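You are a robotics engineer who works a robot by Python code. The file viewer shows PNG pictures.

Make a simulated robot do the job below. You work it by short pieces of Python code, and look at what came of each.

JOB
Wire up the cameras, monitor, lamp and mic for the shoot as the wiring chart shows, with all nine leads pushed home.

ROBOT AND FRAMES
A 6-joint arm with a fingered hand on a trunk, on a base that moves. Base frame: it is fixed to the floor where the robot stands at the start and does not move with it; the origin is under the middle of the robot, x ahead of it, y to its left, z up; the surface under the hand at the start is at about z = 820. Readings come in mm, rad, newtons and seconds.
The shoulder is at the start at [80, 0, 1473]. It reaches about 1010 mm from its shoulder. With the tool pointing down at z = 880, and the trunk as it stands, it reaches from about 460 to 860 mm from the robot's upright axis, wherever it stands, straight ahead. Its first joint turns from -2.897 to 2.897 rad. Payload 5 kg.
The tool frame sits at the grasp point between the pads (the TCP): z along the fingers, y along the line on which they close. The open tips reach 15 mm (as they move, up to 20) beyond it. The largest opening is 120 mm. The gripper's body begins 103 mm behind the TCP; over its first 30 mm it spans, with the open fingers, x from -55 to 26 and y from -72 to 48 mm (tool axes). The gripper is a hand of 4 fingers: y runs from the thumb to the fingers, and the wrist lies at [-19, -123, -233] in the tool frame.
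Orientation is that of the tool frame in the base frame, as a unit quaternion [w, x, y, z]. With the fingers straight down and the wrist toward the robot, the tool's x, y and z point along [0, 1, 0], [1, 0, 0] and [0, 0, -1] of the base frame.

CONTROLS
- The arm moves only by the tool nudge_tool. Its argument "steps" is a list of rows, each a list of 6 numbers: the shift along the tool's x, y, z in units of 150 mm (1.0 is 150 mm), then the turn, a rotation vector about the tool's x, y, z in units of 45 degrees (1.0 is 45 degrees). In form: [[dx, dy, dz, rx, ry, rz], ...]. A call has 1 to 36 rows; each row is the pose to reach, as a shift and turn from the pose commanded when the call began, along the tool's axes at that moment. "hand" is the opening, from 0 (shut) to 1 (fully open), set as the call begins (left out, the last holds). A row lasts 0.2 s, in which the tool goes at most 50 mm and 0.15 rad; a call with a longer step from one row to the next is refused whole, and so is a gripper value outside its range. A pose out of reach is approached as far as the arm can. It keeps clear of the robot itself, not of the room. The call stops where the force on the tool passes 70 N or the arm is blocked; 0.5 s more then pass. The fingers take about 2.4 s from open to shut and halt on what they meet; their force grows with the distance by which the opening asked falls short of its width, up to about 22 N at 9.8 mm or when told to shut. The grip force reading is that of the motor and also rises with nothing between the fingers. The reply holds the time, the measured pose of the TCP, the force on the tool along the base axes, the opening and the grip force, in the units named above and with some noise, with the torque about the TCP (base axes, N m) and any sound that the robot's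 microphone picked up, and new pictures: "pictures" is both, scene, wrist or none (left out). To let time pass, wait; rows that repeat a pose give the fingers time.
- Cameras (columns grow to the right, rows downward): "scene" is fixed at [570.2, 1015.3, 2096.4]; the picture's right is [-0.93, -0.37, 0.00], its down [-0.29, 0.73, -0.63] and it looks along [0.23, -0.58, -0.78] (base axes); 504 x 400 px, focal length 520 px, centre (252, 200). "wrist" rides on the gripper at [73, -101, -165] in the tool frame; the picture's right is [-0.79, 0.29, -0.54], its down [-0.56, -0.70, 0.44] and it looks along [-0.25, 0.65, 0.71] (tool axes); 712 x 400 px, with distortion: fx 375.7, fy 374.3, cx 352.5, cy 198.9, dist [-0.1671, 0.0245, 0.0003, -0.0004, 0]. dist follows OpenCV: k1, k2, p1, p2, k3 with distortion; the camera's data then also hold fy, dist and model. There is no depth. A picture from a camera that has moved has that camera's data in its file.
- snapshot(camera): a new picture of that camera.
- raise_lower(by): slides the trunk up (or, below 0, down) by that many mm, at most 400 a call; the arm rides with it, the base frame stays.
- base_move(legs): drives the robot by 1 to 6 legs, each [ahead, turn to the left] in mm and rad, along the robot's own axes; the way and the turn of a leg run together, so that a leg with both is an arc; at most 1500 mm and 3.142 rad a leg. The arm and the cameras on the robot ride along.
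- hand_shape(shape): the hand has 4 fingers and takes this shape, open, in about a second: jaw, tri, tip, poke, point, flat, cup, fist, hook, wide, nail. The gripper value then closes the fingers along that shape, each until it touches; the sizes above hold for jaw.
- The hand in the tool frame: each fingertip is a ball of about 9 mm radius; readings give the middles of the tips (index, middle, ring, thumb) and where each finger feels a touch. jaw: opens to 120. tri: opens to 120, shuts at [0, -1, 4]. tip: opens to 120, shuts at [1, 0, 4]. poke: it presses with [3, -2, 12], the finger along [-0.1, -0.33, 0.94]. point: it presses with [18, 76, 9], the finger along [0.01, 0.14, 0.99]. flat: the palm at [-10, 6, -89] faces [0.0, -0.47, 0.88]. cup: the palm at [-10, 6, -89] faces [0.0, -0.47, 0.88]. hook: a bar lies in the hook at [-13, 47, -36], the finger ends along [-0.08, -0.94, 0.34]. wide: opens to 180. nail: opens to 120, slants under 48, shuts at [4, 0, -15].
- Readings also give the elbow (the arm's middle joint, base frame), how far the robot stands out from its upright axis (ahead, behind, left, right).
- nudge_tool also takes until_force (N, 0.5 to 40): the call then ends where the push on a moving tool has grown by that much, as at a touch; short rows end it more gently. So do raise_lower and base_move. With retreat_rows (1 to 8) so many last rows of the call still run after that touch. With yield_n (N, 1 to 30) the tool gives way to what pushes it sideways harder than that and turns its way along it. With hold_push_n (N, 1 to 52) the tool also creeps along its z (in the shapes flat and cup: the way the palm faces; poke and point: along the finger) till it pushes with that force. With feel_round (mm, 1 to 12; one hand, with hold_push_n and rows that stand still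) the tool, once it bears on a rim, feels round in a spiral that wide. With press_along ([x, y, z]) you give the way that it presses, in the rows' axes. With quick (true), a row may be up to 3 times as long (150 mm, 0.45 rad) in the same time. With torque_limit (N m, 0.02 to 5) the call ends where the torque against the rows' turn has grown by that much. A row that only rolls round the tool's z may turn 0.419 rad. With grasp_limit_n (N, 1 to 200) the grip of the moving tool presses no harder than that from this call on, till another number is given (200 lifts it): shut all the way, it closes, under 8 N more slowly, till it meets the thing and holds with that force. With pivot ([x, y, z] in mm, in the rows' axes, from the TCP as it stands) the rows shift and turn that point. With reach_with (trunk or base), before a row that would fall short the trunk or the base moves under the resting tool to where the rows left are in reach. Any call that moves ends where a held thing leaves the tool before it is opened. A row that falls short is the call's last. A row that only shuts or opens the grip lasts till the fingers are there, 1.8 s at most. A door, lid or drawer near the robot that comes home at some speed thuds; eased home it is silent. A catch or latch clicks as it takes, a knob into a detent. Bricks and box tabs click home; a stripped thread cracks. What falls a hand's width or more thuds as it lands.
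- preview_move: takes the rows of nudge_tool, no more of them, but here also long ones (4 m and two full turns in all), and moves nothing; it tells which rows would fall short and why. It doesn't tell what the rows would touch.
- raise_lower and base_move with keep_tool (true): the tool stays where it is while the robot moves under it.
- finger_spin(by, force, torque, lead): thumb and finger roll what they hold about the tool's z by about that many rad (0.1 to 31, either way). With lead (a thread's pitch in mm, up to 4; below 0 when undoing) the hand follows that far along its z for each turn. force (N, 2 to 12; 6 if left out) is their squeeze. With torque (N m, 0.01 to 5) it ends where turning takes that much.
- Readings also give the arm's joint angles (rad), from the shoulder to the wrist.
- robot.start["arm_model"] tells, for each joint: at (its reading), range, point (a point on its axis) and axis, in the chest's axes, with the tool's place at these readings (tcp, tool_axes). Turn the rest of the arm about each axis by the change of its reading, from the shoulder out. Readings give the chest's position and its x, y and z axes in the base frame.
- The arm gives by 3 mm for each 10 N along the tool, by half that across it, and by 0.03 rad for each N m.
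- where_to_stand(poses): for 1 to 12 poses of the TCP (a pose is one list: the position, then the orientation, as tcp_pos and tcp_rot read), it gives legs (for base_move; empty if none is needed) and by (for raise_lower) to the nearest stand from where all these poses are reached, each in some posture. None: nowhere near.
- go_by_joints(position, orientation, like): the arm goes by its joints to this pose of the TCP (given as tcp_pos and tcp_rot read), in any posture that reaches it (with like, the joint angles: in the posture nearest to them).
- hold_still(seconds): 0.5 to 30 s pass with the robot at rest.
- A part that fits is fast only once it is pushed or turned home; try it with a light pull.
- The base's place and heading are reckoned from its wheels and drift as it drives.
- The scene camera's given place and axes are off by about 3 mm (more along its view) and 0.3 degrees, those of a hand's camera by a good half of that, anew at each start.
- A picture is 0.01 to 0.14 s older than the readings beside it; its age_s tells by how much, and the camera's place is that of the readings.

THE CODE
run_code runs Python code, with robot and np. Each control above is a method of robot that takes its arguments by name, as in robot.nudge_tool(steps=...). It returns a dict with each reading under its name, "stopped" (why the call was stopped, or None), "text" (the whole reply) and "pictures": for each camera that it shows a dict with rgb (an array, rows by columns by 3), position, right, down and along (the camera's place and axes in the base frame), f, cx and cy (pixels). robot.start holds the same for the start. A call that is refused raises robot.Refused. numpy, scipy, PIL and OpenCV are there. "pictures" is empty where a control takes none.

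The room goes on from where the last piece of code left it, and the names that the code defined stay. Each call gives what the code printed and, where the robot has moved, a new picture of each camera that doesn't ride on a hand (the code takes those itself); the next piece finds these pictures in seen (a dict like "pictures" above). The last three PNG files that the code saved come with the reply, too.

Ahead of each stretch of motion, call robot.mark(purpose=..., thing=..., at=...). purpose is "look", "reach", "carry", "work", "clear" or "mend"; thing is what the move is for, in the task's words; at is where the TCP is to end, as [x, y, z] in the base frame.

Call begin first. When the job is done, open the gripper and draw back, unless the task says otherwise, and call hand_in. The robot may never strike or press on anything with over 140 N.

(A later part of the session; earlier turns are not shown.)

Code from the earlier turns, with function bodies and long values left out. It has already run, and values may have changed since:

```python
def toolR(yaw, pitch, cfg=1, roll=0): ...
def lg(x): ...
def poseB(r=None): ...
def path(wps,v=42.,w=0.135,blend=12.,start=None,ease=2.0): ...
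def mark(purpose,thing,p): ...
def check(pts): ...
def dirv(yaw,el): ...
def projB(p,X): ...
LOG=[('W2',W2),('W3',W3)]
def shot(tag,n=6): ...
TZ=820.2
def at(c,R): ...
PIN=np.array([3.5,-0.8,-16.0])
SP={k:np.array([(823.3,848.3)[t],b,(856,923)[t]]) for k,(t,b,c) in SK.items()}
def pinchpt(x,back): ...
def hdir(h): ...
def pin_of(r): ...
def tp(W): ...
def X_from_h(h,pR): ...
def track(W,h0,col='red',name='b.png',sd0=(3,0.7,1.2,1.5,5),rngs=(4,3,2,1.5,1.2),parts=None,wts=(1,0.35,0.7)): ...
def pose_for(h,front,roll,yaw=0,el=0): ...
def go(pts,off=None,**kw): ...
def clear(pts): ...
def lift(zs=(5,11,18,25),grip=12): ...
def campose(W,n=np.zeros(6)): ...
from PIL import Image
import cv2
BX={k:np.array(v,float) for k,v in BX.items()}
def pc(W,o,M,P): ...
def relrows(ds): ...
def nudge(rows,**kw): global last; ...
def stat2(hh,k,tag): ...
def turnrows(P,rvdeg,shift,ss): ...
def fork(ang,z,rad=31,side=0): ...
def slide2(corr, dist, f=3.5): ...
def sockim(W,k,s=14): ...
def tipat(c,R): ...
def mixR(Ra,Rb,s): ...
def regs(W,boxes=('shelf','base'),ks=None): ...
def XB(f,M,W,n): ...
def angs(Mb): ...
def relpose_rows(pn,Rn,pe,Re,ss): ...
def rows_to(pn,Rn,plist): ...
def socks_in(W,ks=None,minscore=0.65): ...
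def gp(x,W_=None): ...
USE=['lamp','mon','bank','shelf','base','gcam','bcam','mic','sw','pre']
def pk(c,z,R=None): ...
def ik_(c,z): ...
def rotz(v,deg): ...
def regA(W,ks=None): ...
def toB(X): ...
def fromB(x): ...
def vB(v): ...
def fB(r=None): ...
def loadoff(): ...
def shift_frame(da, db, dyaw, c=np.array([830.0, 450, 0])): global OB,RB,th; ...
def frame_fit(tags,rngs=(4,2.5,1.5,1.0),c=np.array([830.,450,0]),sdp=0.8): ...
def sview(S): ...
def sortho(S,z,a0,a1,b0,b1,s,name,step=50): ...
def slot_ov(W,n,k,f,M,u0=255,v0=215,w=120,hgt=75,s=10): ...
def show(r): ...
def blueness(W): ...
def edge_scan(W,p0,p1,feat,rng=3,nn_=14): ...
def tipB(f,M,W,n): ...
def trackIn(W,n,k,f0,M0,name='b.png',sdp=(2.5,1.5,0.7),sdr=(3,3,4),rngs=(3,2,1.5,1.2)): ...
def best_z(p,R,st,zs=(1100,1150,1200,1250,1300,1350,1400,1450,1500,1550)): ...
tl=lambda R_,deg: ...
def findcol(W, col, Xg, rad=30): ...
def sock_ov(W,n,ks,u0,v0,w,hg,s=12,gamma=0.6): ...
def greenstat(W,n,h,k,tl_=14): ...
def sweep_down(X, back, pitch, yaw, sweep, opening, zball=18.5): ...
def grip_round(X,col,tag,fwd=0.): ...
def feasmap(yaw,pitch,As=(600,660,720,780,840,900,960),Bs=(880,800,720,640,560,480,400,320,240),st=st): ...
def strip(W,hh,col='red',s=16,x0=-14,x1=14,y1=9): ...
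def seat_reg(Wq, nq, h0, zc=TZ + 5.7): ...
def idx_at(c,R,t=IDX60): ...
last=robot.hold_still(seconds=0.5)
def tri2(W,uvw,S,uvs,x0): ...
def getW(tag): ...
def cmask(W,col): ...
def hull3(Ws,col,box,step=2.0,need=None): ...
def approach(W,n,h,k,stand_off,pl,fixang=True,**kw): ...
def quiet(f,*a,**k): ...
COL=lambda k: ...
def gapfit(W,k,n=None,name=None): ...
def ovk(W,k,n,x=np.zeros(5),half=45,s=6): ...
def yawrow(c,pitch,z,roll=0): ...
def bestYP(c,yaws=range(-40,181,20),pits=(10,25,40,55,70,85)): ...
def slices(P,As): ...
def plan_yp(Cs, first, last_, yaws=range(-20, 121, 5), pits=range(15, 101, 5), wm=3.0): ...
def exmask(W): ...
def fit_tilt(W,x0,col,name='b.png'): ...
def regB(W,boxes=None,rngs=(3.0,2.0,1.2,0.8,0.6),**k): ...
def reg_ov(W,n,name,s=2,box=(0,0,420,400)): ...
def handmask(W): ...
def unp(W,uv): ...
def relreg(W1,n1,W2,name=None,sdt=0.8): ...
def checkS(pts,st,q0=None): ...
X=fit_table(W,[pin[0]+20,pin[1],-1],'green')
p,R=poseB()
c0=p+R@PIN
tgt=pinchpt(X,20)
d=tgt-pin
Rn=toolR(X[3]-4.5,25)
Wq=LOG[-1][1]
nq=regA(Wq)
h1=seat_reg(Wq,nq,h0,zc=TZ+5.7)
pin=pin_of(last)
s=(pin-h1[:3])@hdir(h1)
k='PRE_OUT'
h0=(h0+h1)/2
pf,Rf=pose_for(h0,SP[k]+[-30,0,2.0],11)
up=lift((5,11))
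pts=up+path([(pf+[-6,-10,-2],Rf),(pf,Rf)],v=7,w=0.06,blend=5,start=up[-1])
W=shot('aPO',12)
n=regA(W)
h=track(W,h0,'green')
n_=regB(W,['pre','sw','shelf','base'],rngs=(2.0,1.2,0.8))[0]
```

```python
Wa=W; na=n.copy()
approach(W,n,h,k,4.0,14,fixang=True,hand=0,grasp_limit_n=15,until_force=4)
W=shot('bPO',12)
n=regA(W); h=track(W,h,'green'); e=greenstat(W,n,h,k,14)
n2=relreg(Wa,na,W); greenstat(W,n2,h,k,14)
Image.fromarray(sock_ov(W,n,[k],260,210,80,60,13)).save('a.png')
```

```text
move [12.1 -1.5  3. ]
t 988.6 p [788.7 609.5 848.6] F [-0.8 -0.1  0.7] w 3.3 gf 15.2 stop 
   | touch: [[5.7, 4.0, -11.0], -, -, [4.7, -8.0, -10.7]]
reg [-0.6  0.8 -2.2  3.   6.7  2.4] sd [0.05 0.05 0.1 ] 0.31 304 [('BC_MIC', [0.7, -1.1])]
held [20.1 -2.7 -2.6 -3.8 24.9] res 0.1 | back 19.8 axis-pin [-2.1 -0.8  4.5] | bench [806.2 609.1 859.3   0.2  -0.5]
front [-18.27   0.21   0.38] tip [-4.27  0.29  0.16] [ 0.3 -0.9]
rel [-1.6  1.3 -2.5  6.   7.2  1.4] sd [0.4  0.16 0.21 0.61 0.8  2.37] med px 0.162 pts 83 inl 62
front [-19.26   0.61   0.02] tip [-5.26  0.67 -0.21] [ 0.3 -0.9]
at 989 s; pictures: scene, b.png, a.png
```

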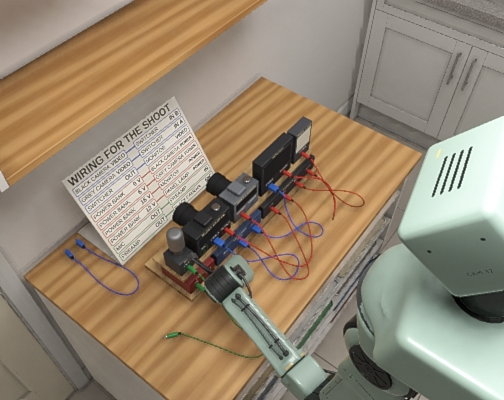

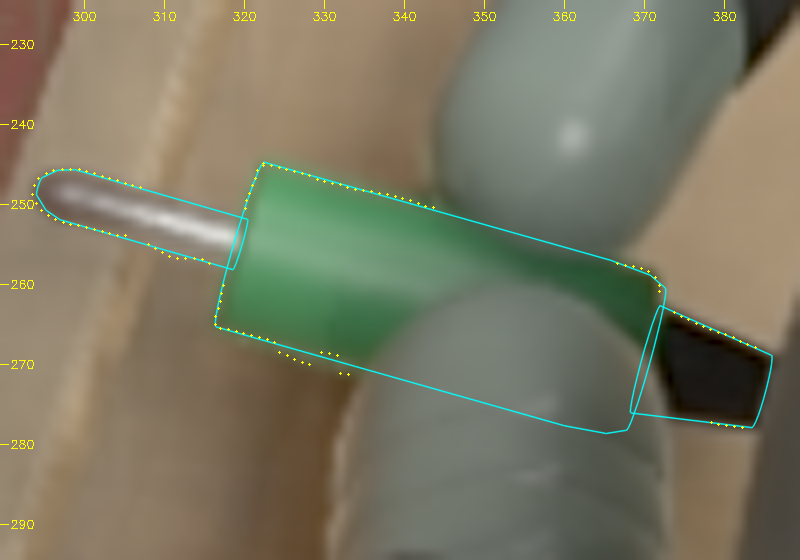

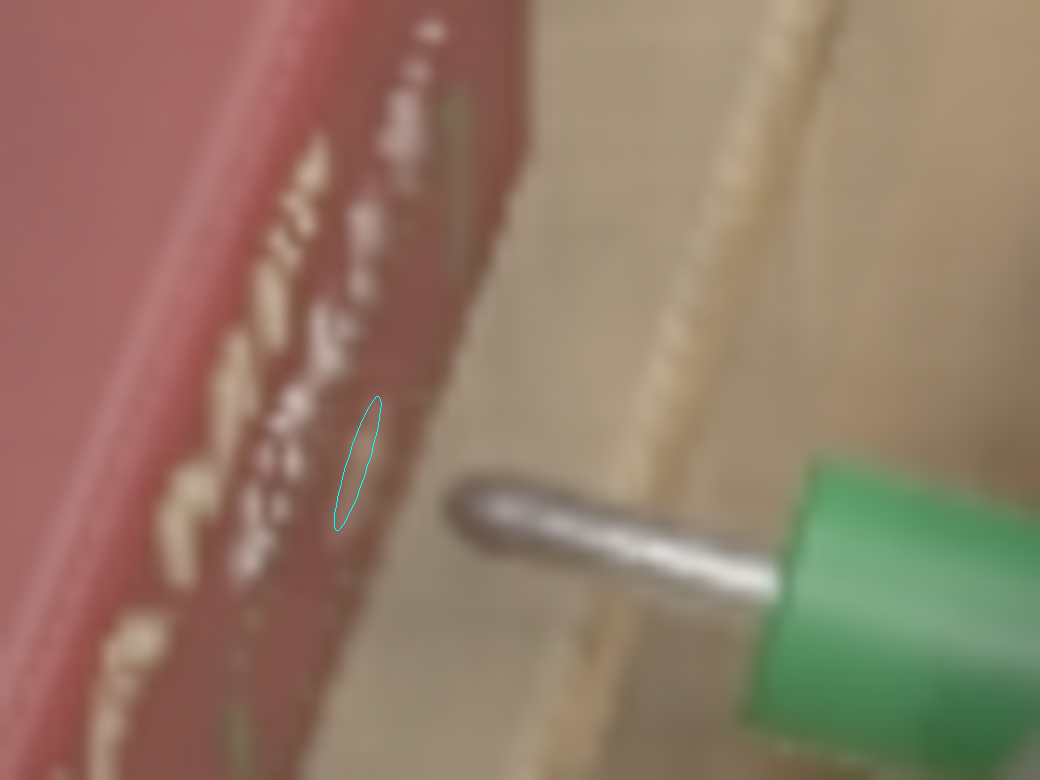

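```python
mark('work','green lead into preamp out',poseB()[0]+[19,0,0])
nudge(relrows([[2.5*i,0,0] for i in range(1,9)]),until_force=3.5,hand=0,grasp_limit_n=15)
W=shot('cPO',12)
n=regA(W); h=track(W,h,'green'); e=greenstat(W,n,h,k,14)
Image.fromarray(sock_ov(W,n,[k],275,215,80,60,13)).save('a.png')
```

```text
t 990.3 p [793.7 610.  847.4] F [-1.2 -0.6  0.1] w 3.0 gf 15.1 stop stopped in row 4: the force on the
   | touch: [[3.5, 3.5, -11.2], -, -, [3.0, -7.2, -11.6]]
reg [-0.6  0.3 -0.8  2.3  5.   2.4] sd [0.05 0.06 0.1 ] 0.31 284 [('BC_MIC', [0.6, -1.0])]
held [19.6 -2.9 -2.4 -4.2 26. ] res 0.09 | back 19.6 axis-pin [-2.1 -0.9  4.1] | bench [810.7 609.8 857.8   0.8  -1.6]
front [-13.76   0.42   0.21] tip [ 0.23  0.64 -0.24] [ 0.9 -1.8]
at 990 s; pictures: scene, b.png, a.png
```

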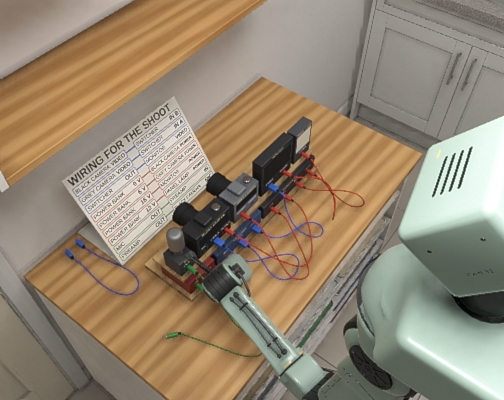

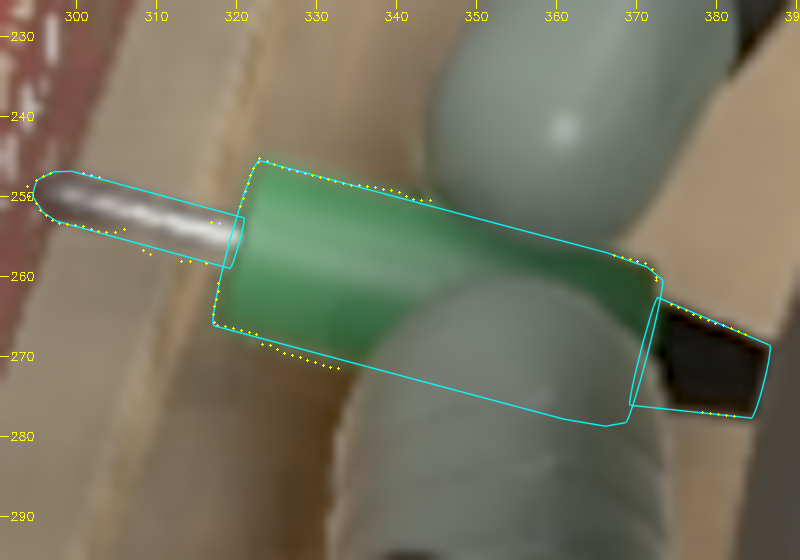

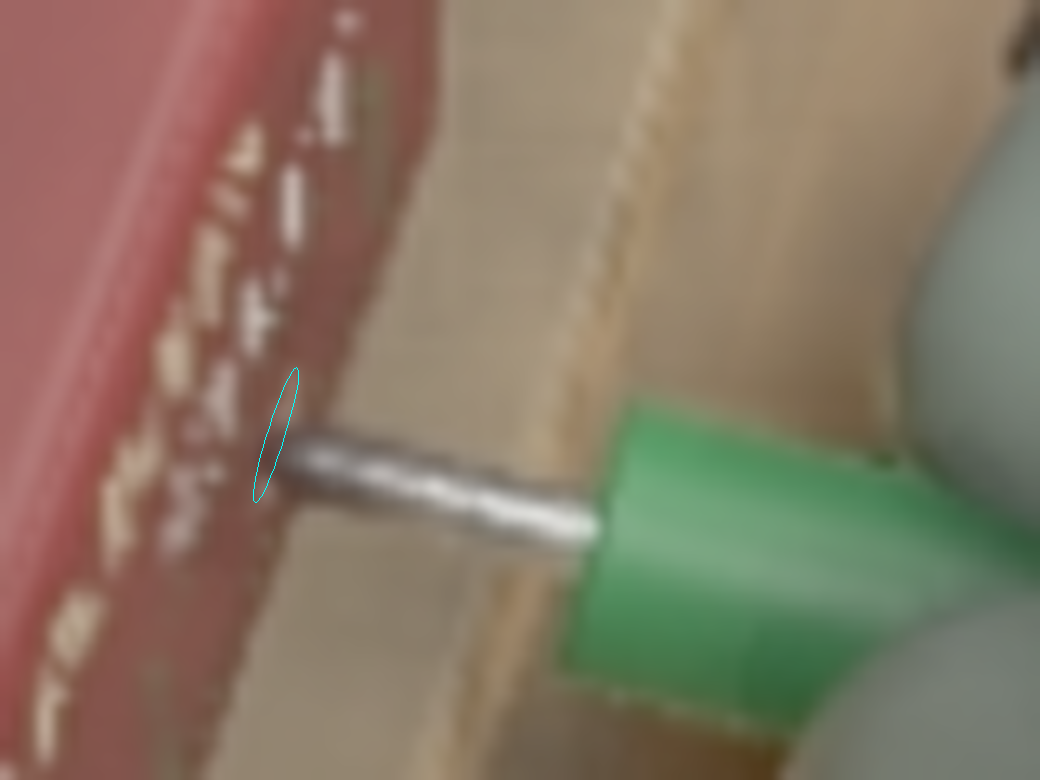

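```python
nudge(relrows([[-1.5,0,0],[-2.0,0,0.8],[-2.0,0,1.4],[-2.0,0,1.4]]),hand=0,grasp_limit_n=15)
W=shot('dPO',12)
n=regA(W); h=track(W,h,'green'); e=greenstat(W,n,h,k,14)
Image.fromarray(sock_ov(W,n,[k],275,215,80,60,13)).save('a.png'); print(last['fingertips'])
```

```text
t 991.2 p [792.2 609.9 848.5] F [-0.5 -0.7 -1. ] w 2.9 gf 14.6 stop 
   | touch: [[3.1, 3.9, -10.9], -, -, [2.6, -7.6, -12.4]]
reg [-0.1  0.5 -0.8  2.7  4.8  2.1] sd [0.05 0.05 0.1 ] 0.28 286 [('BC_MIC', [0.6, -1.1])]
held [19.6 -3.  -2.4 -4.4 25.9] res 0.1 | back 19.6 axis-pin [-2.1 -0.9  4.1] | bench [809.3 609.8 858.9   1.   -1.5]
front [-14.68   0.61   1.39] tip [-0.69  0.88  0.96] [ 1.1 -1.8]
[[5.9, 9.6, -13.6], [-11.1, -2.6, -69.2], [-32.9, -5.3, -77.6], [2.3, -12.3, -16.6]]
at 991 s; pictures: scene, b.png, a.png
```

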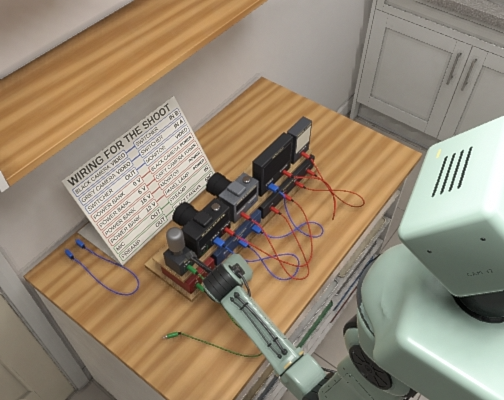

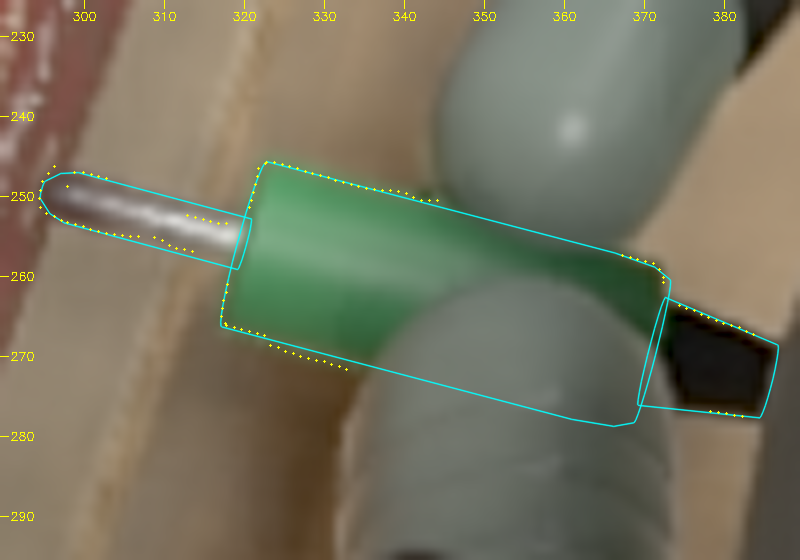

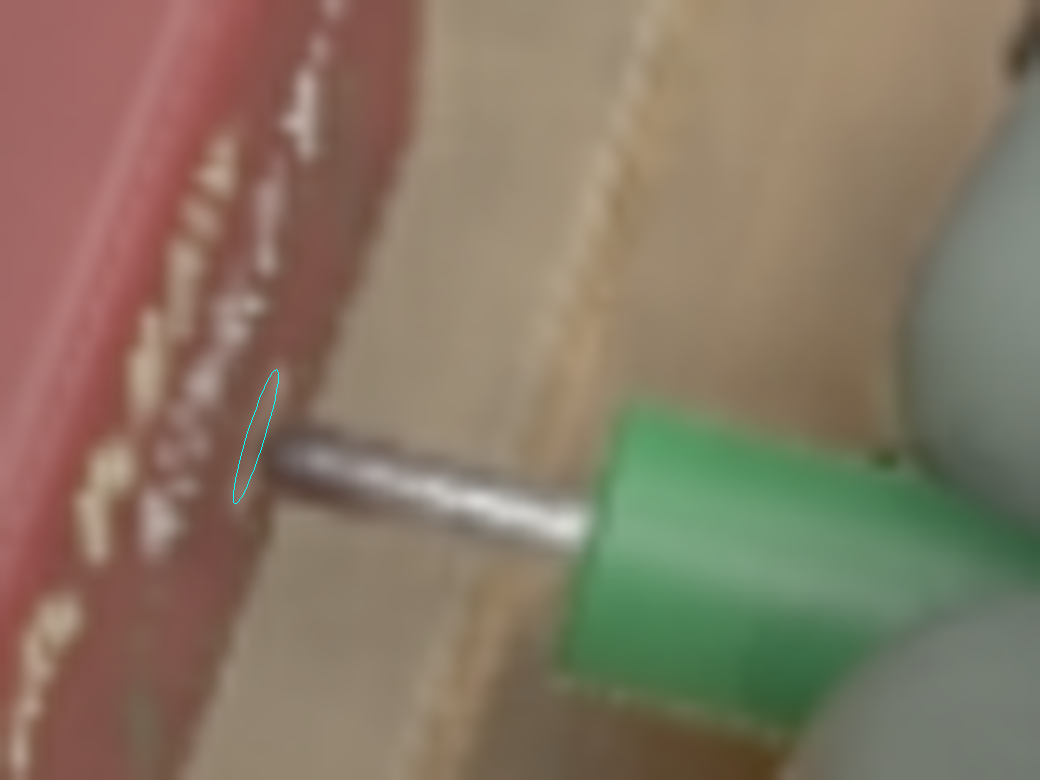

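```python
nudge(relrows([[0.5,-0.1,0.3]]+[[2.0*i,-0.2,0.4] for i in range(1,9)]),until_force=3.0,hand=0,grasp_limit_n=15)
W=shot('ePO',12)
n=regA(W); h=track(W,h,'green'); e=greenstat(W,n,h,k,14)
Image.fromarray(sock_ov(W,n,[k],275,215,80,60,13)).save('a.png')
```

```text
t 992.6 p [793.2 609.5 849.4] F [-1.4 -0.3 -0.6] w 2.9 gf 14.8 stop stopped in row 4: the force on the
   | touch: [[2.7, 4.3, -11.0], -, -, [2.8, -6.8, -12.7]]
reg [-0.2  0.6 -2.2  2.9  5.3  2.1] sd [0.05 0.05 0.1 ] 0.27 284 [('BC_MIC', [0.6, -1.2])]
held [19.7 -3.  -2.5 -4.5 25.8] res 0.1 | back 19.7 axis-pin [-2.  -0.9  4.1] | bench [810.3 609.4 860.    1.   -1.3]
front [-13.79   0.27   1.06] tip [0.21 0.54 0.67] [ 1.1 -1.6]
at 993 s; pictures: scene, b.png, a.png
```

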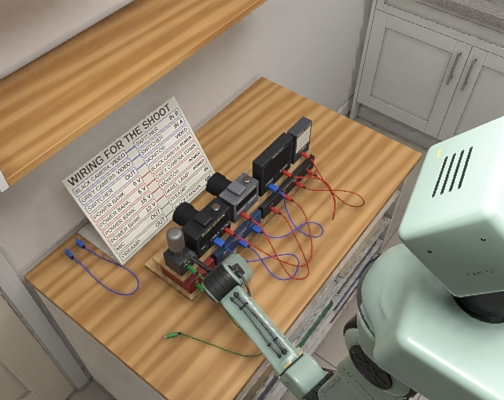

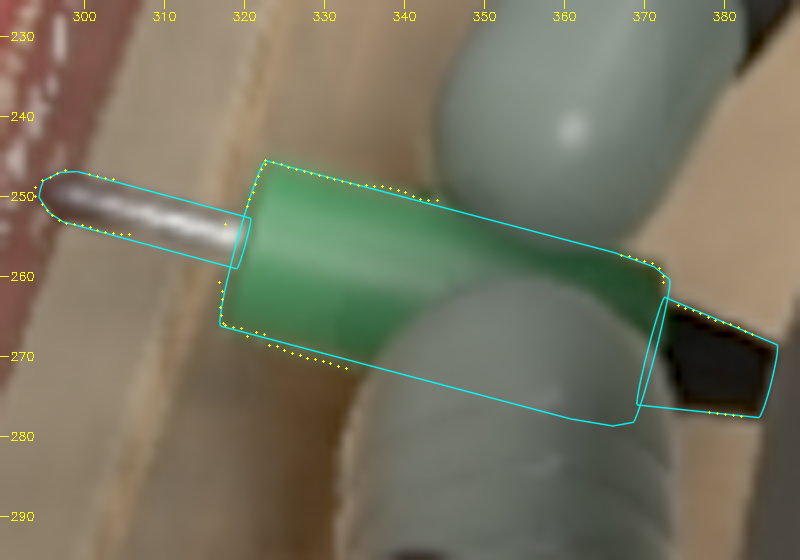

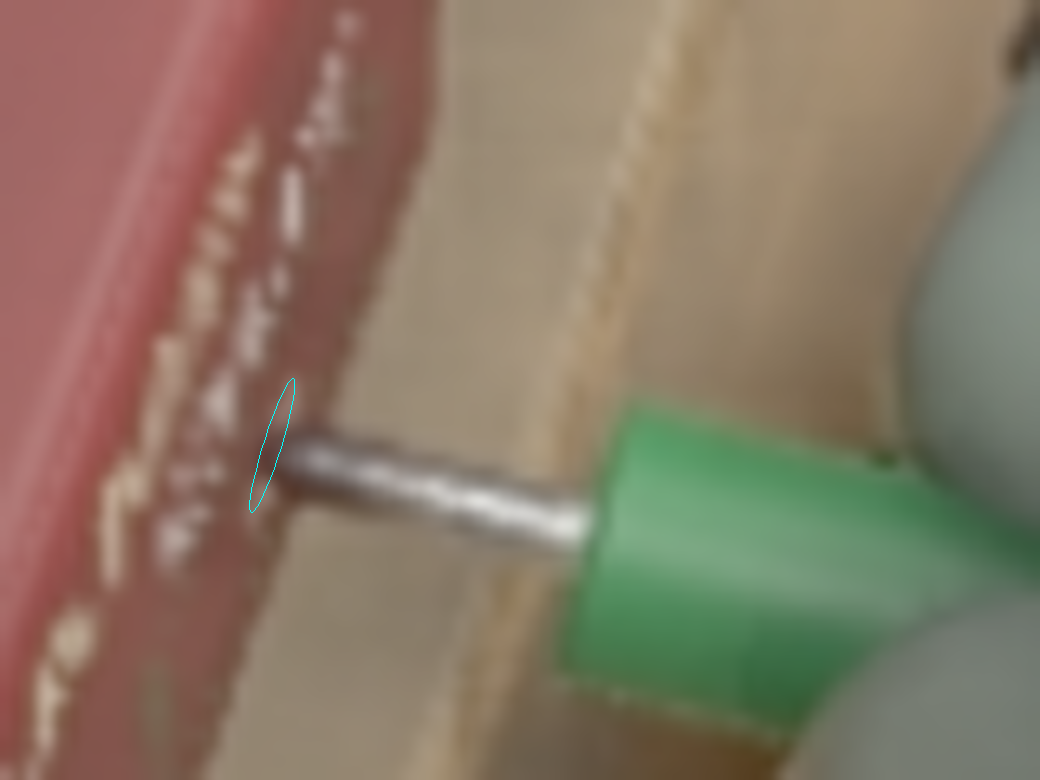

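```python
print({k_:BX[k_] for k_ in ('mic','bcam','pre','sw')})
def texreg(Wr,nr,W,n0,faces,name=None,ss=3,sig=0.7):
    # faces: (socket whose plane is used, b0,b1,z0,z1)
    o_r,M_r=campose(Wr,nr); gr=Wr['f32'].mean(2).astype(np.float32); gc=W['f32'].mean(2).astype(np.float32)
    def bad(W_):
        im=W_['f32']; r_,g_,b_=im[...,0],im[...,1],im[...,2]
        m=((g_>r_*1.3)&(g_>b_*1.2))|((b_>r_*2.0)&(b_>110))|((r_>g_*2.2)&(r_>130))
        m=cv2.morphologyEx(m.astype(np.uint8),cv2.MORPH_OPEN,np.ones((4,4),np.uint8)); return (cv2.dilate(m,np.ones((9,9),np.uint8))>0)|handmask(W_)
    br,bc=bad(Wr),bad(W); o,M=campose(W,n0); F=[]
    for k_,b0,b1,z0,z1 in faces:
        a_=SP[k_][0]; cs_=pc(W,o,M,np.array([[a_,b0,z0],[a_,b1,z0],[a_,b1,z1],[a_,b0,z1]],float))
        u0,v0=np.maximum(np.floor(cs_.min(0)).astype(int)-3,0); u1,v1=np.minimum(np.ceil(cs_.max(0)).astype(int)+3,[711,399])
        if u1-u0<6 or v1-v0<6: continue
        m=np.zeros((400,712),np.uint8); cv2.fillPoly(m,[np.round(cs_).astype(np.int32)],1); m=(m>0)&~bc
        uu=(np.arange((u1-u0)*ss)+.5)/ss-.5+u0; vv=(np.arange((v1-v0)*ss)+.5)/ss-.5+v0; U,V=np.meshgrid(uu,vv)
        F.append([a_,unp(W,np.c_[U.ravel(),V.ravel()]),U.shape,m[v0:v1,u0:u1],gc[v0:v1,u0:u1],(u0,v0)])
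    def render(f,n,img):
        o,M=campose(W,n); d=f[1]@M.T; P=o+d*((f[0]-o[0])/d[:,0])[:,None]; uv=pc(Wr,o_r,M_r,P).astype(np.float32)
        im=cv2.remap(img,uv[:,0].reshape(f[2]),uv[:,1].reshape(f[2]),cv2.INTER_LINEAR,borderValue=float(img.max()))
        return cv2.resize(im,(f[2][1]//ss,f[2][0]//ss),interpolation=cv2.INTER_AREA)
    for f in F: f[3]=f[3]&(render(f,n0,br.astype(np.float32))<0.01)
    def hp(im,m,s):
        w=m.astype(np.float32); G=lambda x,s_:cv2.GaussianBlur(x,(0,0),s_); return (G(im*w,s)/(G(w,s)+1e-3)-G(im*w,4.0)/(G(w,4.0)+1e-3))[m]
    n=np.array(n0,float)
    for s_ in (1.3,sig):
        T=[hp(f[4],f[3],s_) for f in F]
        def res(n):
            r=[]
            for f,t in zip(F,T):
                x=hp(render(f,n,gr),f[3],s_); g=(x@t)/(x@x+1e-6); r.append((g*x-t)/(t.std()+1e-6)*1.2)
            return np.r_[np.concatenate(r),(n[3:]-[-.7,1.5,1.7])/3]
        for it in range(6):
            r0=res(n); J=np.array([(res(n+d_*np.eye(6)[c])-res(n-d_*np.eye(6)[c]))/(2*d_) for c,d_ in enumerate([.05,.1,.1,.5,.5,.5])]).T; n=n-np.linalg.solve(J.T@J,J.T@r0)
    sd=np.sqrt(np.diag(np.linalg.inv(J.T@J))); ncc=[round(float(np.corrcoef(hp(render(f,n,gr),f[3],sig),t)[0,1]),2) for f,t in zip(F,T)]
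    print('tex',n.round(1),'sd',sd.round(2),'ncc',ncc,[int(f[3].sum()) for f in F]); return n
FACES=[('MIC_OUT',636,680,910,962),('BC_MIC',560,612,910,985),('PRE_OUT',588,674,843,880),('IN_A',480,556,843,880)]
for t in ('lay11','lay10','lay9','gR2t'):
    R_=getW(t); nr=quiet(regA,R_); nt=texreg(R_,nr,W,n,FACES); greenstat(W,nt,h,k,14)
```

```text
{'mic': array([849.149, 908.467, 630.012, 683.02 , 904.918, 962.482,   2.696]), 'bcam': array([849.16 , 909.991, 480.885, 616.721, 905.184, 998.645,   2.337]), 'pre': array([824.053, 900.   , 583.615, 683.583, 837.551, 892.794,   3.496]), 'sw': array([824.047, 925.451, 373.452, 573.752, 837.772, 892.705,   2.853])}
code482:18: RuntimeWarning: overflow encountered in cast
  o,M=campose(W,n); d=f[1]@M.T; P=o+d*((f[0]-o[0])/d[:,0])[:,None]; uv=pc(Wr,o_r,M_r,P).astype(np.float32)
tex [-0.3  0.5 -1.7 -0.7  2.4  2.8] sd [0.01 0.03 0.02 0.29 0.19 0.18] ncc [0.99, 0.98, 0.91, 0.72] [8126, 4776, 1150, 156]
front [-13.94   0.22   1.6 ] tip [0.05 0.51 1.26] [ 1.2 -1.4]
tex [-0.3  0.5 -1.6 -0.7  1.9  2.7] sd [0.02 0.02 0.02 0.25 0.16 0.16] ncc [0.99, 0.98, 0.91, 0.21] [8026, 8081, 1143, 30]
front [-13.93   0.23   1.64] tip [0.07 0.51 1.3 ] [ 1.2 -1.4]
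tex [-0.4  1.  -1.2  0.3  0.9  2.8] sd [0.01 0.03 0.02 0.27 0.16 0.17] ncc [0.98, 0.97, 0.88, 0.59] [8078, 9123, 1210, 235]
front [-14.05   0.65   2.13] tip [-0.06  0.93  1.81] [ 1.2 -1.3]
numpy/_core/_methods.py:222: RuntimeWarning: Degrees of freedom <= 0 for slice
  ret = _var(a, axis=axis, dtype=dtype, out=out, ddof=ddof,
numpy/_core/_methods.py:180: RuntimeWarning: invalid value encountered in divide
  arrmean = um.true_divide(arrmean, div, out=arrmean,
numpy/_core/_methods.py:214: RuntimeWarning: invalid value encountered in divide
  ret = ret.dtype.type(ret / rcount)
numpy/lib/_function_base_impl.py:571: RuntimeWarning: Mean of empty slice.
  avg = a.mean(axis, **keepdims_kw)
numpy/_core/_methods.py:136: RuntimeWarning: invalid value encountered in divide
  ret = um.true_divide(
numpy/lib/_function_base_impl.py:3057: RuntimeWarning: Degrees of freedom <= 0 for slice
  c = cov(x, y, rowvar, dtype=dtype)
numpy/lib/_function_base_impl.py:2914: RuntimeWarning: divide by zero encountered in divide
  c *= np.true_divide(1, fact)
numpy/lib/_function_base_impl.py:2914: RuntimeWarning: invalid value encountered in multiply
  c *= np.true_divide(1, fact)
tex [ -0.    0.5  -2.5  -3.7 -12.    0.1] sd [0.05 0.09 0.21 1.92 1.69 0.38] ncc [nan, nan, 0.86, 0.49] [0, 0, 1330, 636]
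front [-13.76   0.19   1.02] tip [0.23 0.43 0.88] [ 1.  -0.6]
at 993 s; pictures: none, as the robot has not moved
```

```python
R_=getW('lay11'); nr=quiet(regA,R_); o_,M_=campose(R_,nr); u,v=pc(R_,o_,M_,SP['PRE_OUT'][None])[0]
Image.fromarray(sock_ov(R_,nr,['PRE_OUT'],int(u)-25,int(v)-20,50,40,18)).save('a.png')
for t,k_ in (('W188','PRE_IN'),('W189','PRE_IN'),('W190','PRE_IN'),('W194','MIC_OUT'),('W195','MIC_OUT')):
    W_=getW(t); n_=quiet(regA,W_); h_=np.array([20.5,-3.2,-2.5,-4.8,24.5]); print(t,n_.round(1),np.round(vB(W_['r']['contact_force']),1))
    for _ in range(2): h_=quiet(track,W_,h_,'green',name=None)
    h_=track(W_,h_,'green',name='b.png' if t=='W190' else 'c.png'); greenstat(W_,n_,h_,k_,14); print([l for l in W_['r']['text'].split('\n') if l.startswith('touch')])
```

```text
W188 [-0.9  0.4 -0.8 -2.2  5.5 -0.5] [ 0.3  0.3 -0.1]
held [19.2 -3.7 -3.  -4.4 23.8] res 0.12 | back 18.6 axis-pin [-2.   0.1  4.6] | bench [ 712.3  748.4 1067.3   -1.5   22.2]
front [-112.59   91.04  209.79] tip [-99.61  90.71 215.02] [-1.4 21.9]
['touch: [[3.0, 3.3, -11.1], -, -, [4.4, -8.3, -10.2]]']
W189 [-0.6  0.8 -0.9  4.5  7.4  0.9] [ 0.1 -0.1  0.4]
held [19.4 -3.8 -2.9 -4.6 23.6] res 0.1 | back 18.9 axis-pin [-2.   0.1  4.7] | bench [798.3 656.1 858.8  -1.4   0.7]
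front [-26.23  -0.88   1.03] tip [-12.24  -1.21   1.09] [-1.3  0.2]
['touch: [[3.6, 3.6, -10.8], -, -, [5.3, -7.7, -11.1]]']
W190 [ 1.1  1.7 -0.5  3.7  5.2  0.9] [-1.6  0.4  1.3]
held [19.5 -3.5 -3.1 -4.2 22.6] res 0.11 | back 18.8 axis-pin [-2.4 -0.3  5.6] | bench [811.9 655.6 856.   -1.8   1.6]
front [-11.08  -0.5   -1.27] tip [ 2.91 -0.92 -0.95] [-1.7  1.3]
['touch: [[3.0, 3.1, -10.9], -, -, [3.9, -8.3, -11.0]]']
W194 [-1.2  1.7 -1.   2.2  4.8  1.9] [-0.3  1.   0.3]
held [19.2 -3.2 -3.4 -4.1 22.4] res 0.13 | back 18.3 axis-pin [-2.1 -0.5  5. ] | bench [825.9 653.4 922.7  -1.8   1.4]
front [-24.2   -1.34  -2.11] tip [-10.21  -1.74  -1.83] [-1.6  1.2]
['touch: [[2.6, 2.8, -10.2], -, -, [3.2, -6.9, -11.2]]']
W195 [-0.5 -0.2 -1.2 -0.2  1.   0.9] [-2.5 -0.1 -0.4]
held [22.  -3.3 -1.8 -5.1 23.4] res 0.11 | back 21.5 axis-pin [-2.2  0.   5.1] | bench [848.6 656.8 924.7  -0.8   0.5]
front [-0.73  0.17 -0.34] tip [13.26 -0.01 -0.23] [-0.7  0.5]
['touch: [[3.2, 3.7, -10.0], -, -, [3.6, -7.3, -11.0]]']
at 993 s; pictures: a.png, b.png, c.png
```

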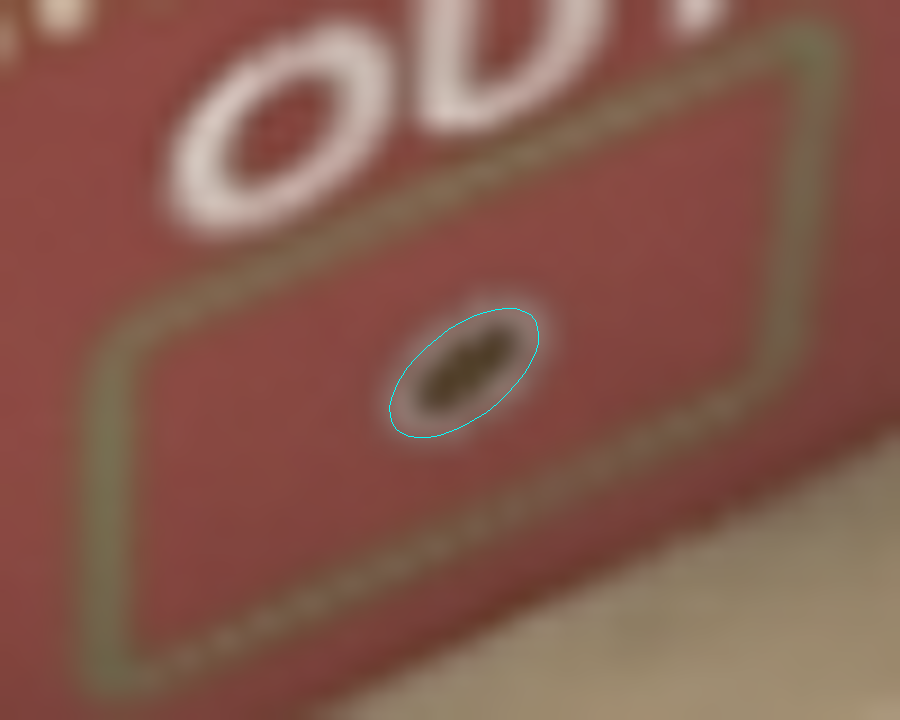

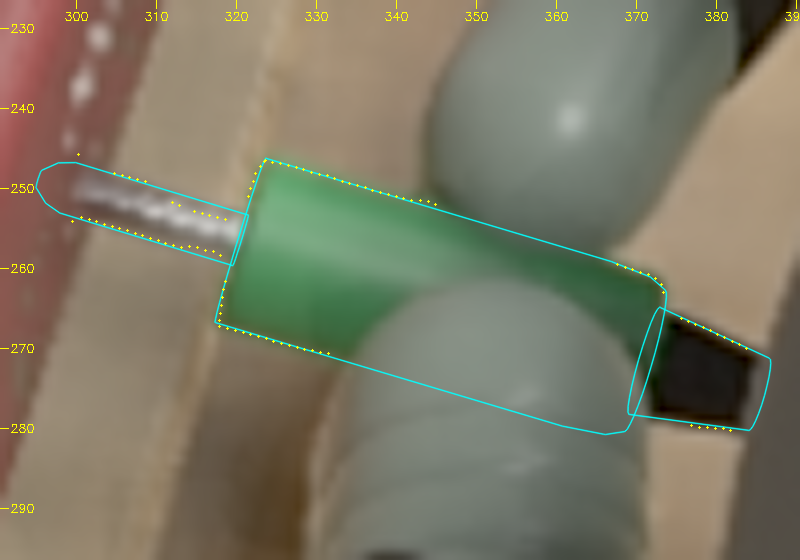

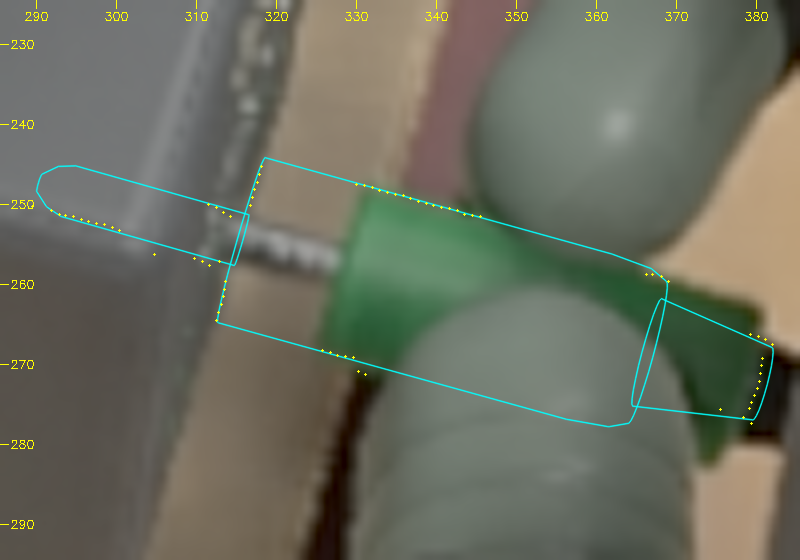

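```python
REF=getW('lay11'); NREF=quiet(regA,REF)
nudge(relrows([[-1.5,0,0],[-2.0,0.1,1.0],[-2.0,0.2,1.7],[-1.0,0.2,1.7]]+[[2.0*i-1,0.2,1.7] for i in range(1,9)]),until_force=3.0,hand=0,grasp_limit_n=15)
W=shot('fPO',12)
n=regA(W); h=track(W,h,'green'); e=greenstat(W,n,h,k,14)
nt=texreg(REF,NREF,W,n,FACES[:3]); greenstat(W,nt,h,k,14)
Image.fromarray(sock_ov(W,nt,[k],275,215,80,60,13)).save('a.png')
```

```text
t 994.5 p [793.5 609.3 851.9] F [-0.5 -0.   0.2] w 2.9 gf 14.8 stop stopped in row 7: the force on the
   | touch: [[3.9, 3.9, -10.9], -, -, [3.1, -6.9, -12.2]]
reg [-0.4  1.1 -1.9  1.6  4.3  1.7] sd [0.05 0.06 0.1 ] 0.28 283 [('BC_MIC', [0.5, -1.2])]
held [19.7 -3.2 -2.5 -4.6 26. ] res 0.2 | back 19.7 axis-pin [-2.1 -1.1  4. ] | bench [810.5 609.5 862.5   1.2  -1.5]
front [-13.74   0.82   3.79] tip [0.25 1.14 3.37] [ 1.3 -1.7]
tex [-0.6  1.2 -1.3 -0.4  1.8  3. ] sd [0.02 0.03 0.03 0.3  0.2  0.2 ] ncc [0.99, 0.97, 0.92] [7537, 4511, 1069]
front [-13.97   0.92   4.43] tip [0.02 1.26 4.05] [ 1.4 -1.6]
at 994 s; pictures: scene, b.png, a.png
```

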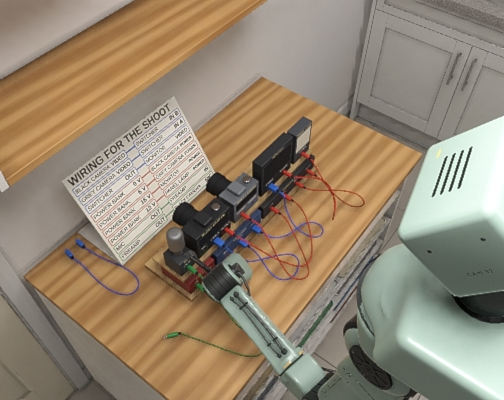

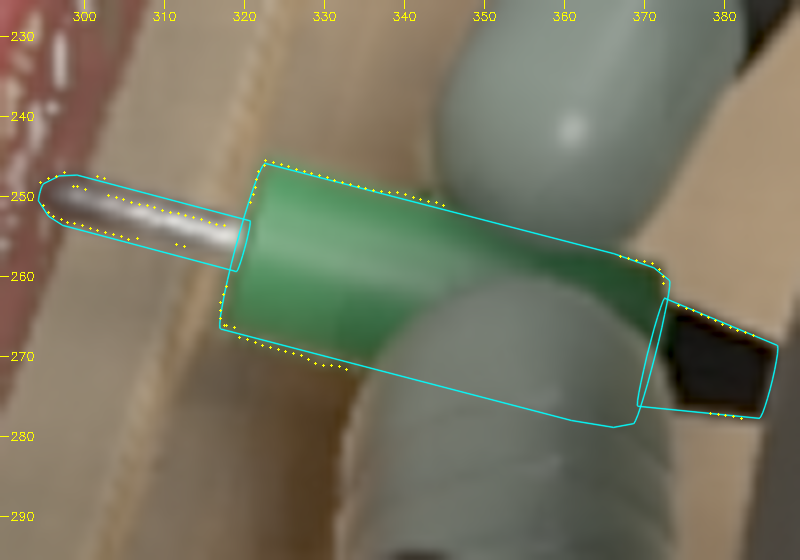

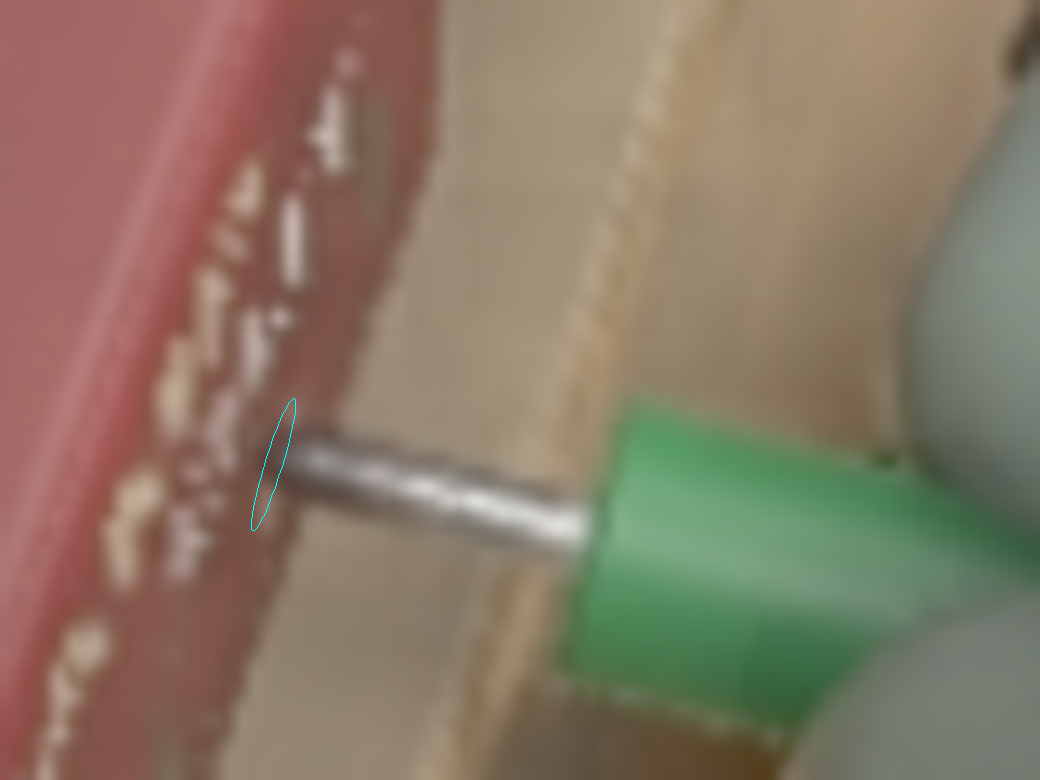

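```python
nudge(relrows([[-1.5,0,0],[-2.0,-0.2,-0.7],[-2.0,-0.35,-1.3],[-2.0,-0.35,-1.3]]),hand=0,grasp_limit_n=15)
W=shot('gPO',12)
n=quiet(regA,W); h=track(W,h,'green')
nt=texreg(REF,NREF,W,n,FACES[:3]); e=greenstat(W,nt,h,k,14)
```

```text
t 995.3 p [792.4 608.  851.1] F [-1.2 -0.6 -1. ] w 2.9 gf 15.2 stop 
   | touch: [[2.6, 3.7, -10.4], -, -, [3.5, -7.7, -10.6]]
held [19.8 -3.2 -2.8 -4.6 25. ] res 0.07 | back 19.5 axis-pin [-2.  -1.1  4. ] | bench [809.4 608.  862.    1.   -0.5]
tex [-0.9  1.3 -0.8 -0.4  2.4  3.5] sd [0.01 0.03 0.02 0.3  0.2  0.19] ncc [0.99, 0.98, 0.9] [7859, 4722, 1261]
front [-15.42  -0.4    4.49] tip [-1.42 -0.11  4.32] [ 1.2 -0.7]
at 995 s; pictures: scene, b.png
```

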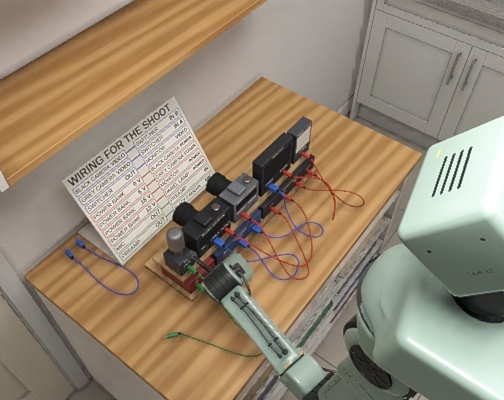

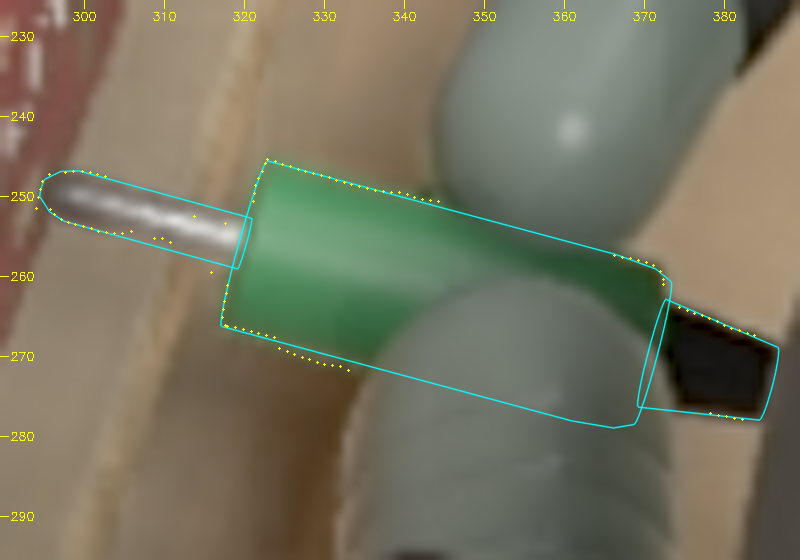

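```python
hfix=np.array([19.7,-3.1,-2.5,-4.5,25.9])
def meas(tag,show_=False):
    W=shot(tag,10); n=quiet(regA,W); nt=quiet(texreg,REF,NREF,W,n,FACES[:3]); e=greenstat(W,nt,hfix,k,14)
    hh=quiet(track,W,hfix,'green'); uv=lambda x:projB(W,(lambda X_:X_[:3]+14*dirv(X_[3],X_[4]))(X_from_h(x,tp(W)))[None])[0]
    print('  across',round(0.95*e[1]-0.31*e[2],2),'along',round(0.31*e[1]+0.95*e[2],2),'tip shift px',(uv(hh)-uv(hfix)).round(1)); return W,nt,e
for t in ('cPO','ePO','fPO','gPO'):
    W_=getW(t); nt_=quiet(texreg,REF,NREF,W_,quiet(regA,W_),FACES[:3]); e=greenstat(W_,nt_,hfix,k,14)
d=np.array([0.85,2.65])-e[1:]; print(d)
nudge(relrows([[0,d[0]*0.5,d[1]*0.5],[0.3,d[0],d[1]],[0.3,d[0],d[1]]]))
W,nt,e=meas('hPO')
```

```text
front [-13.88   0.59   0.95] tip [0.12 0.89 0.58] [ 1.2 -1.5]
front [-13.94   0.3    1.62] tip [0.05 0.6  1.25] [ 1.2 -1.5]
front [-13.95   0.81   4.45] tip [0.04 1.11 4.07] [ 1.2 -1.5]
front [-15.33  -0.44   4.13] tip [-1.34 -0.14  3.75] [ 1.2 -1.6]
[ 0.992 -1.1  ]
t 996.0 p [791.7 609.2 850.3] F [-0.1 -0.  -0.2] w 2.9 gf 15.6 stop 
   | touch: [[3.5, 4.2, -11.5], -, -, [3.1, -6.6, -11.7]]
front [-15.1    0.68   2.9 ] tip [-1.11  0.98  2.52] [ 1.2 -1.5]
  across 0.15 along 2.69 tip shift px [ 0.1 -0.2]
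at 996 s; pictures: scene, b.png
```

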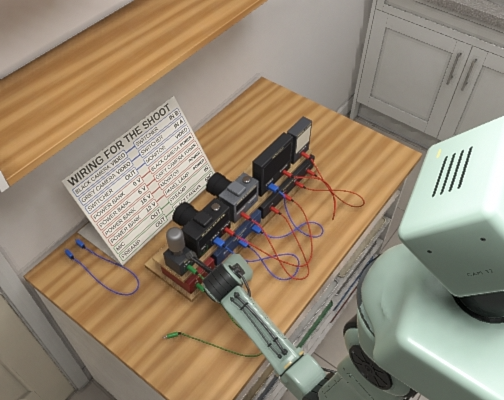

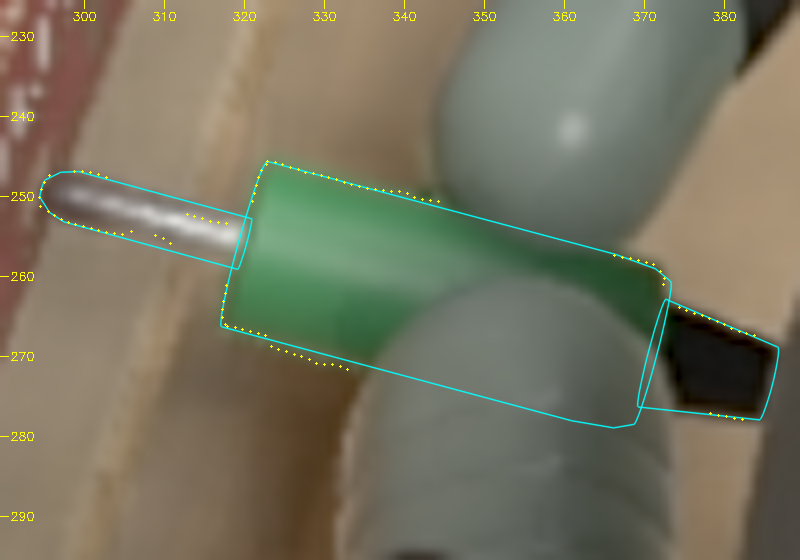

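```python
nudge(relrows([[1.5*i,0,0] for i in range(1,11)]),until_force=2.8,hand=0,grasp_limit_n=15)
W,nt,e=meas('iPO')
```

```text
t 997.2 p [793.9 610.5 848.7] F [-0.9  0.4  0.2] w 2.9 gf 15.0 stop stopped in row 3: the force on the
   | touch: [[3.0, 4.7, -11.4], -, -, [3.1, -6.8, -12.5]]
front [-13.95   0.96   2.39] tip [0.04 1.26 2.01] [ 1.2 -1.5]
  across 0.57 along 2.3 tip shift px [ 0.  -0.2]
at 997 s; pictures: scene, b.png
```

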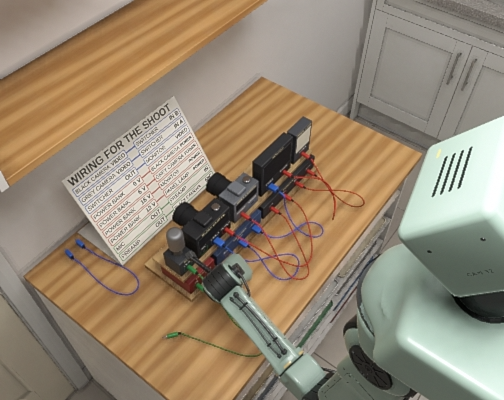

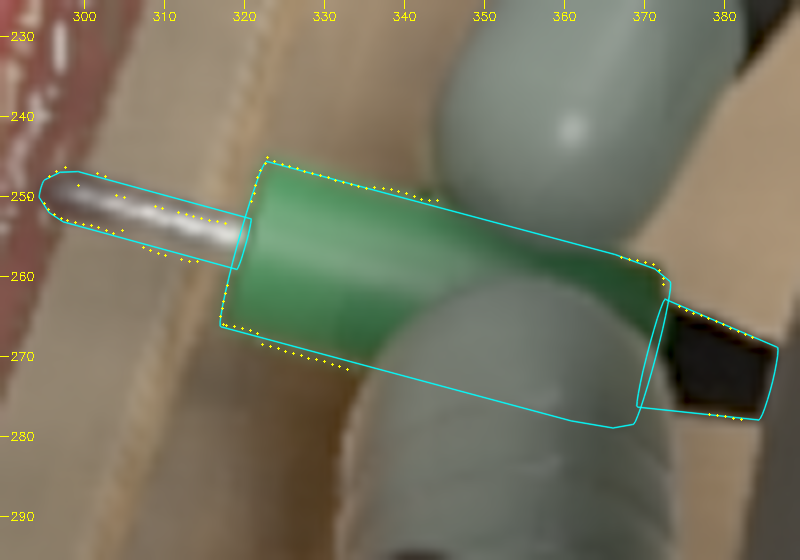

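```python
nudge(relrows([[-1.5,0,0],[-2.2,-0.8,-1.4],[-2.2,-1.5,-2.7],[-1.7,-1.6,-2.8],[-1.7,-1.6,-2.8]]))
W,nt,e=meas('jPO')
```

```text
t 998.2 p [791.8 609.5 846.9] F [ 0.3 -0.   0.1] w 2.9 gf 14.8 stop 
   | touch: [[3.2, 4.4, -10.8], -, -, [2.4, -6.7, -12.5]]
front [-15.28  -0.26   0.1 ] tip [-1.29  0.04 -0.29] [ 1.2 -1.6]
  across 0.13 along -0.26 tip shift px [ 0.1 -0.4]
at 998 s; pictures: scene, b.png
```

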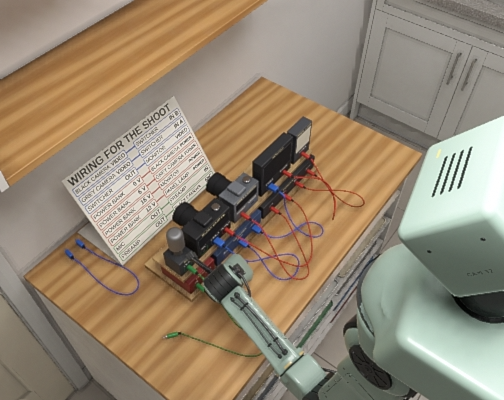

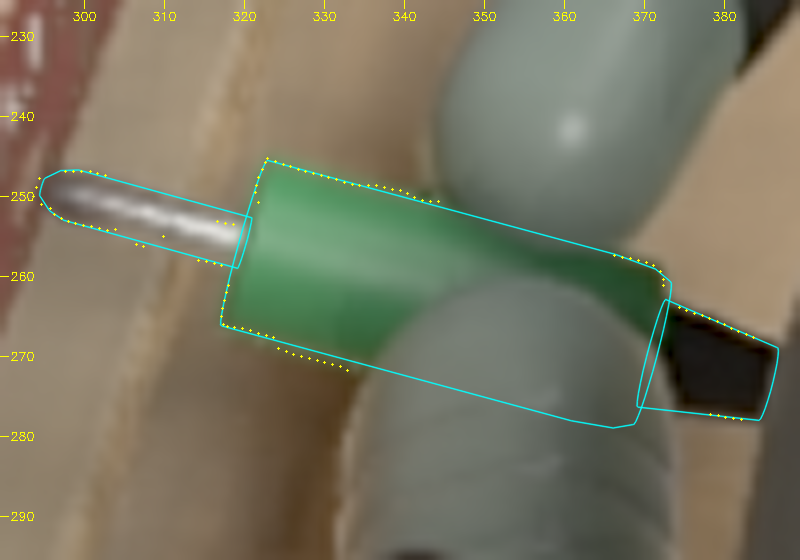

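```python
nudge(relrows([[0.2,-0.5,-0.4]]+[[1.5*i,-0.6,-0.5] for i in range(1,11)]),until_force=2.8,hand=0,grasp_limit_n=15)
W,nt,e=meas('kPO')
Image.fromarray(sock_ov(W,nt,[k],275,215,80,60,13)).save('a.png')
```

```text
t 1000.1 p [799.  608.3 846.4] F [ 0.1 -0.1  0.5] w 2.6 gf 14.7 stop stopped in row 7: the force on the
   | touch: [[3.8, 4.0, -11.6], -, -, [2.9, -6.4, -11.3]]
front [-8.98 -1.04 -0.85] tip [ 5.01 -0.75 -1.22] [ 1.2 -1.5]
  across -0.33 along -1.39 tip shift px [-0.3  0.2]
at 1000 s; pictures: scene, b.png, a.png
```

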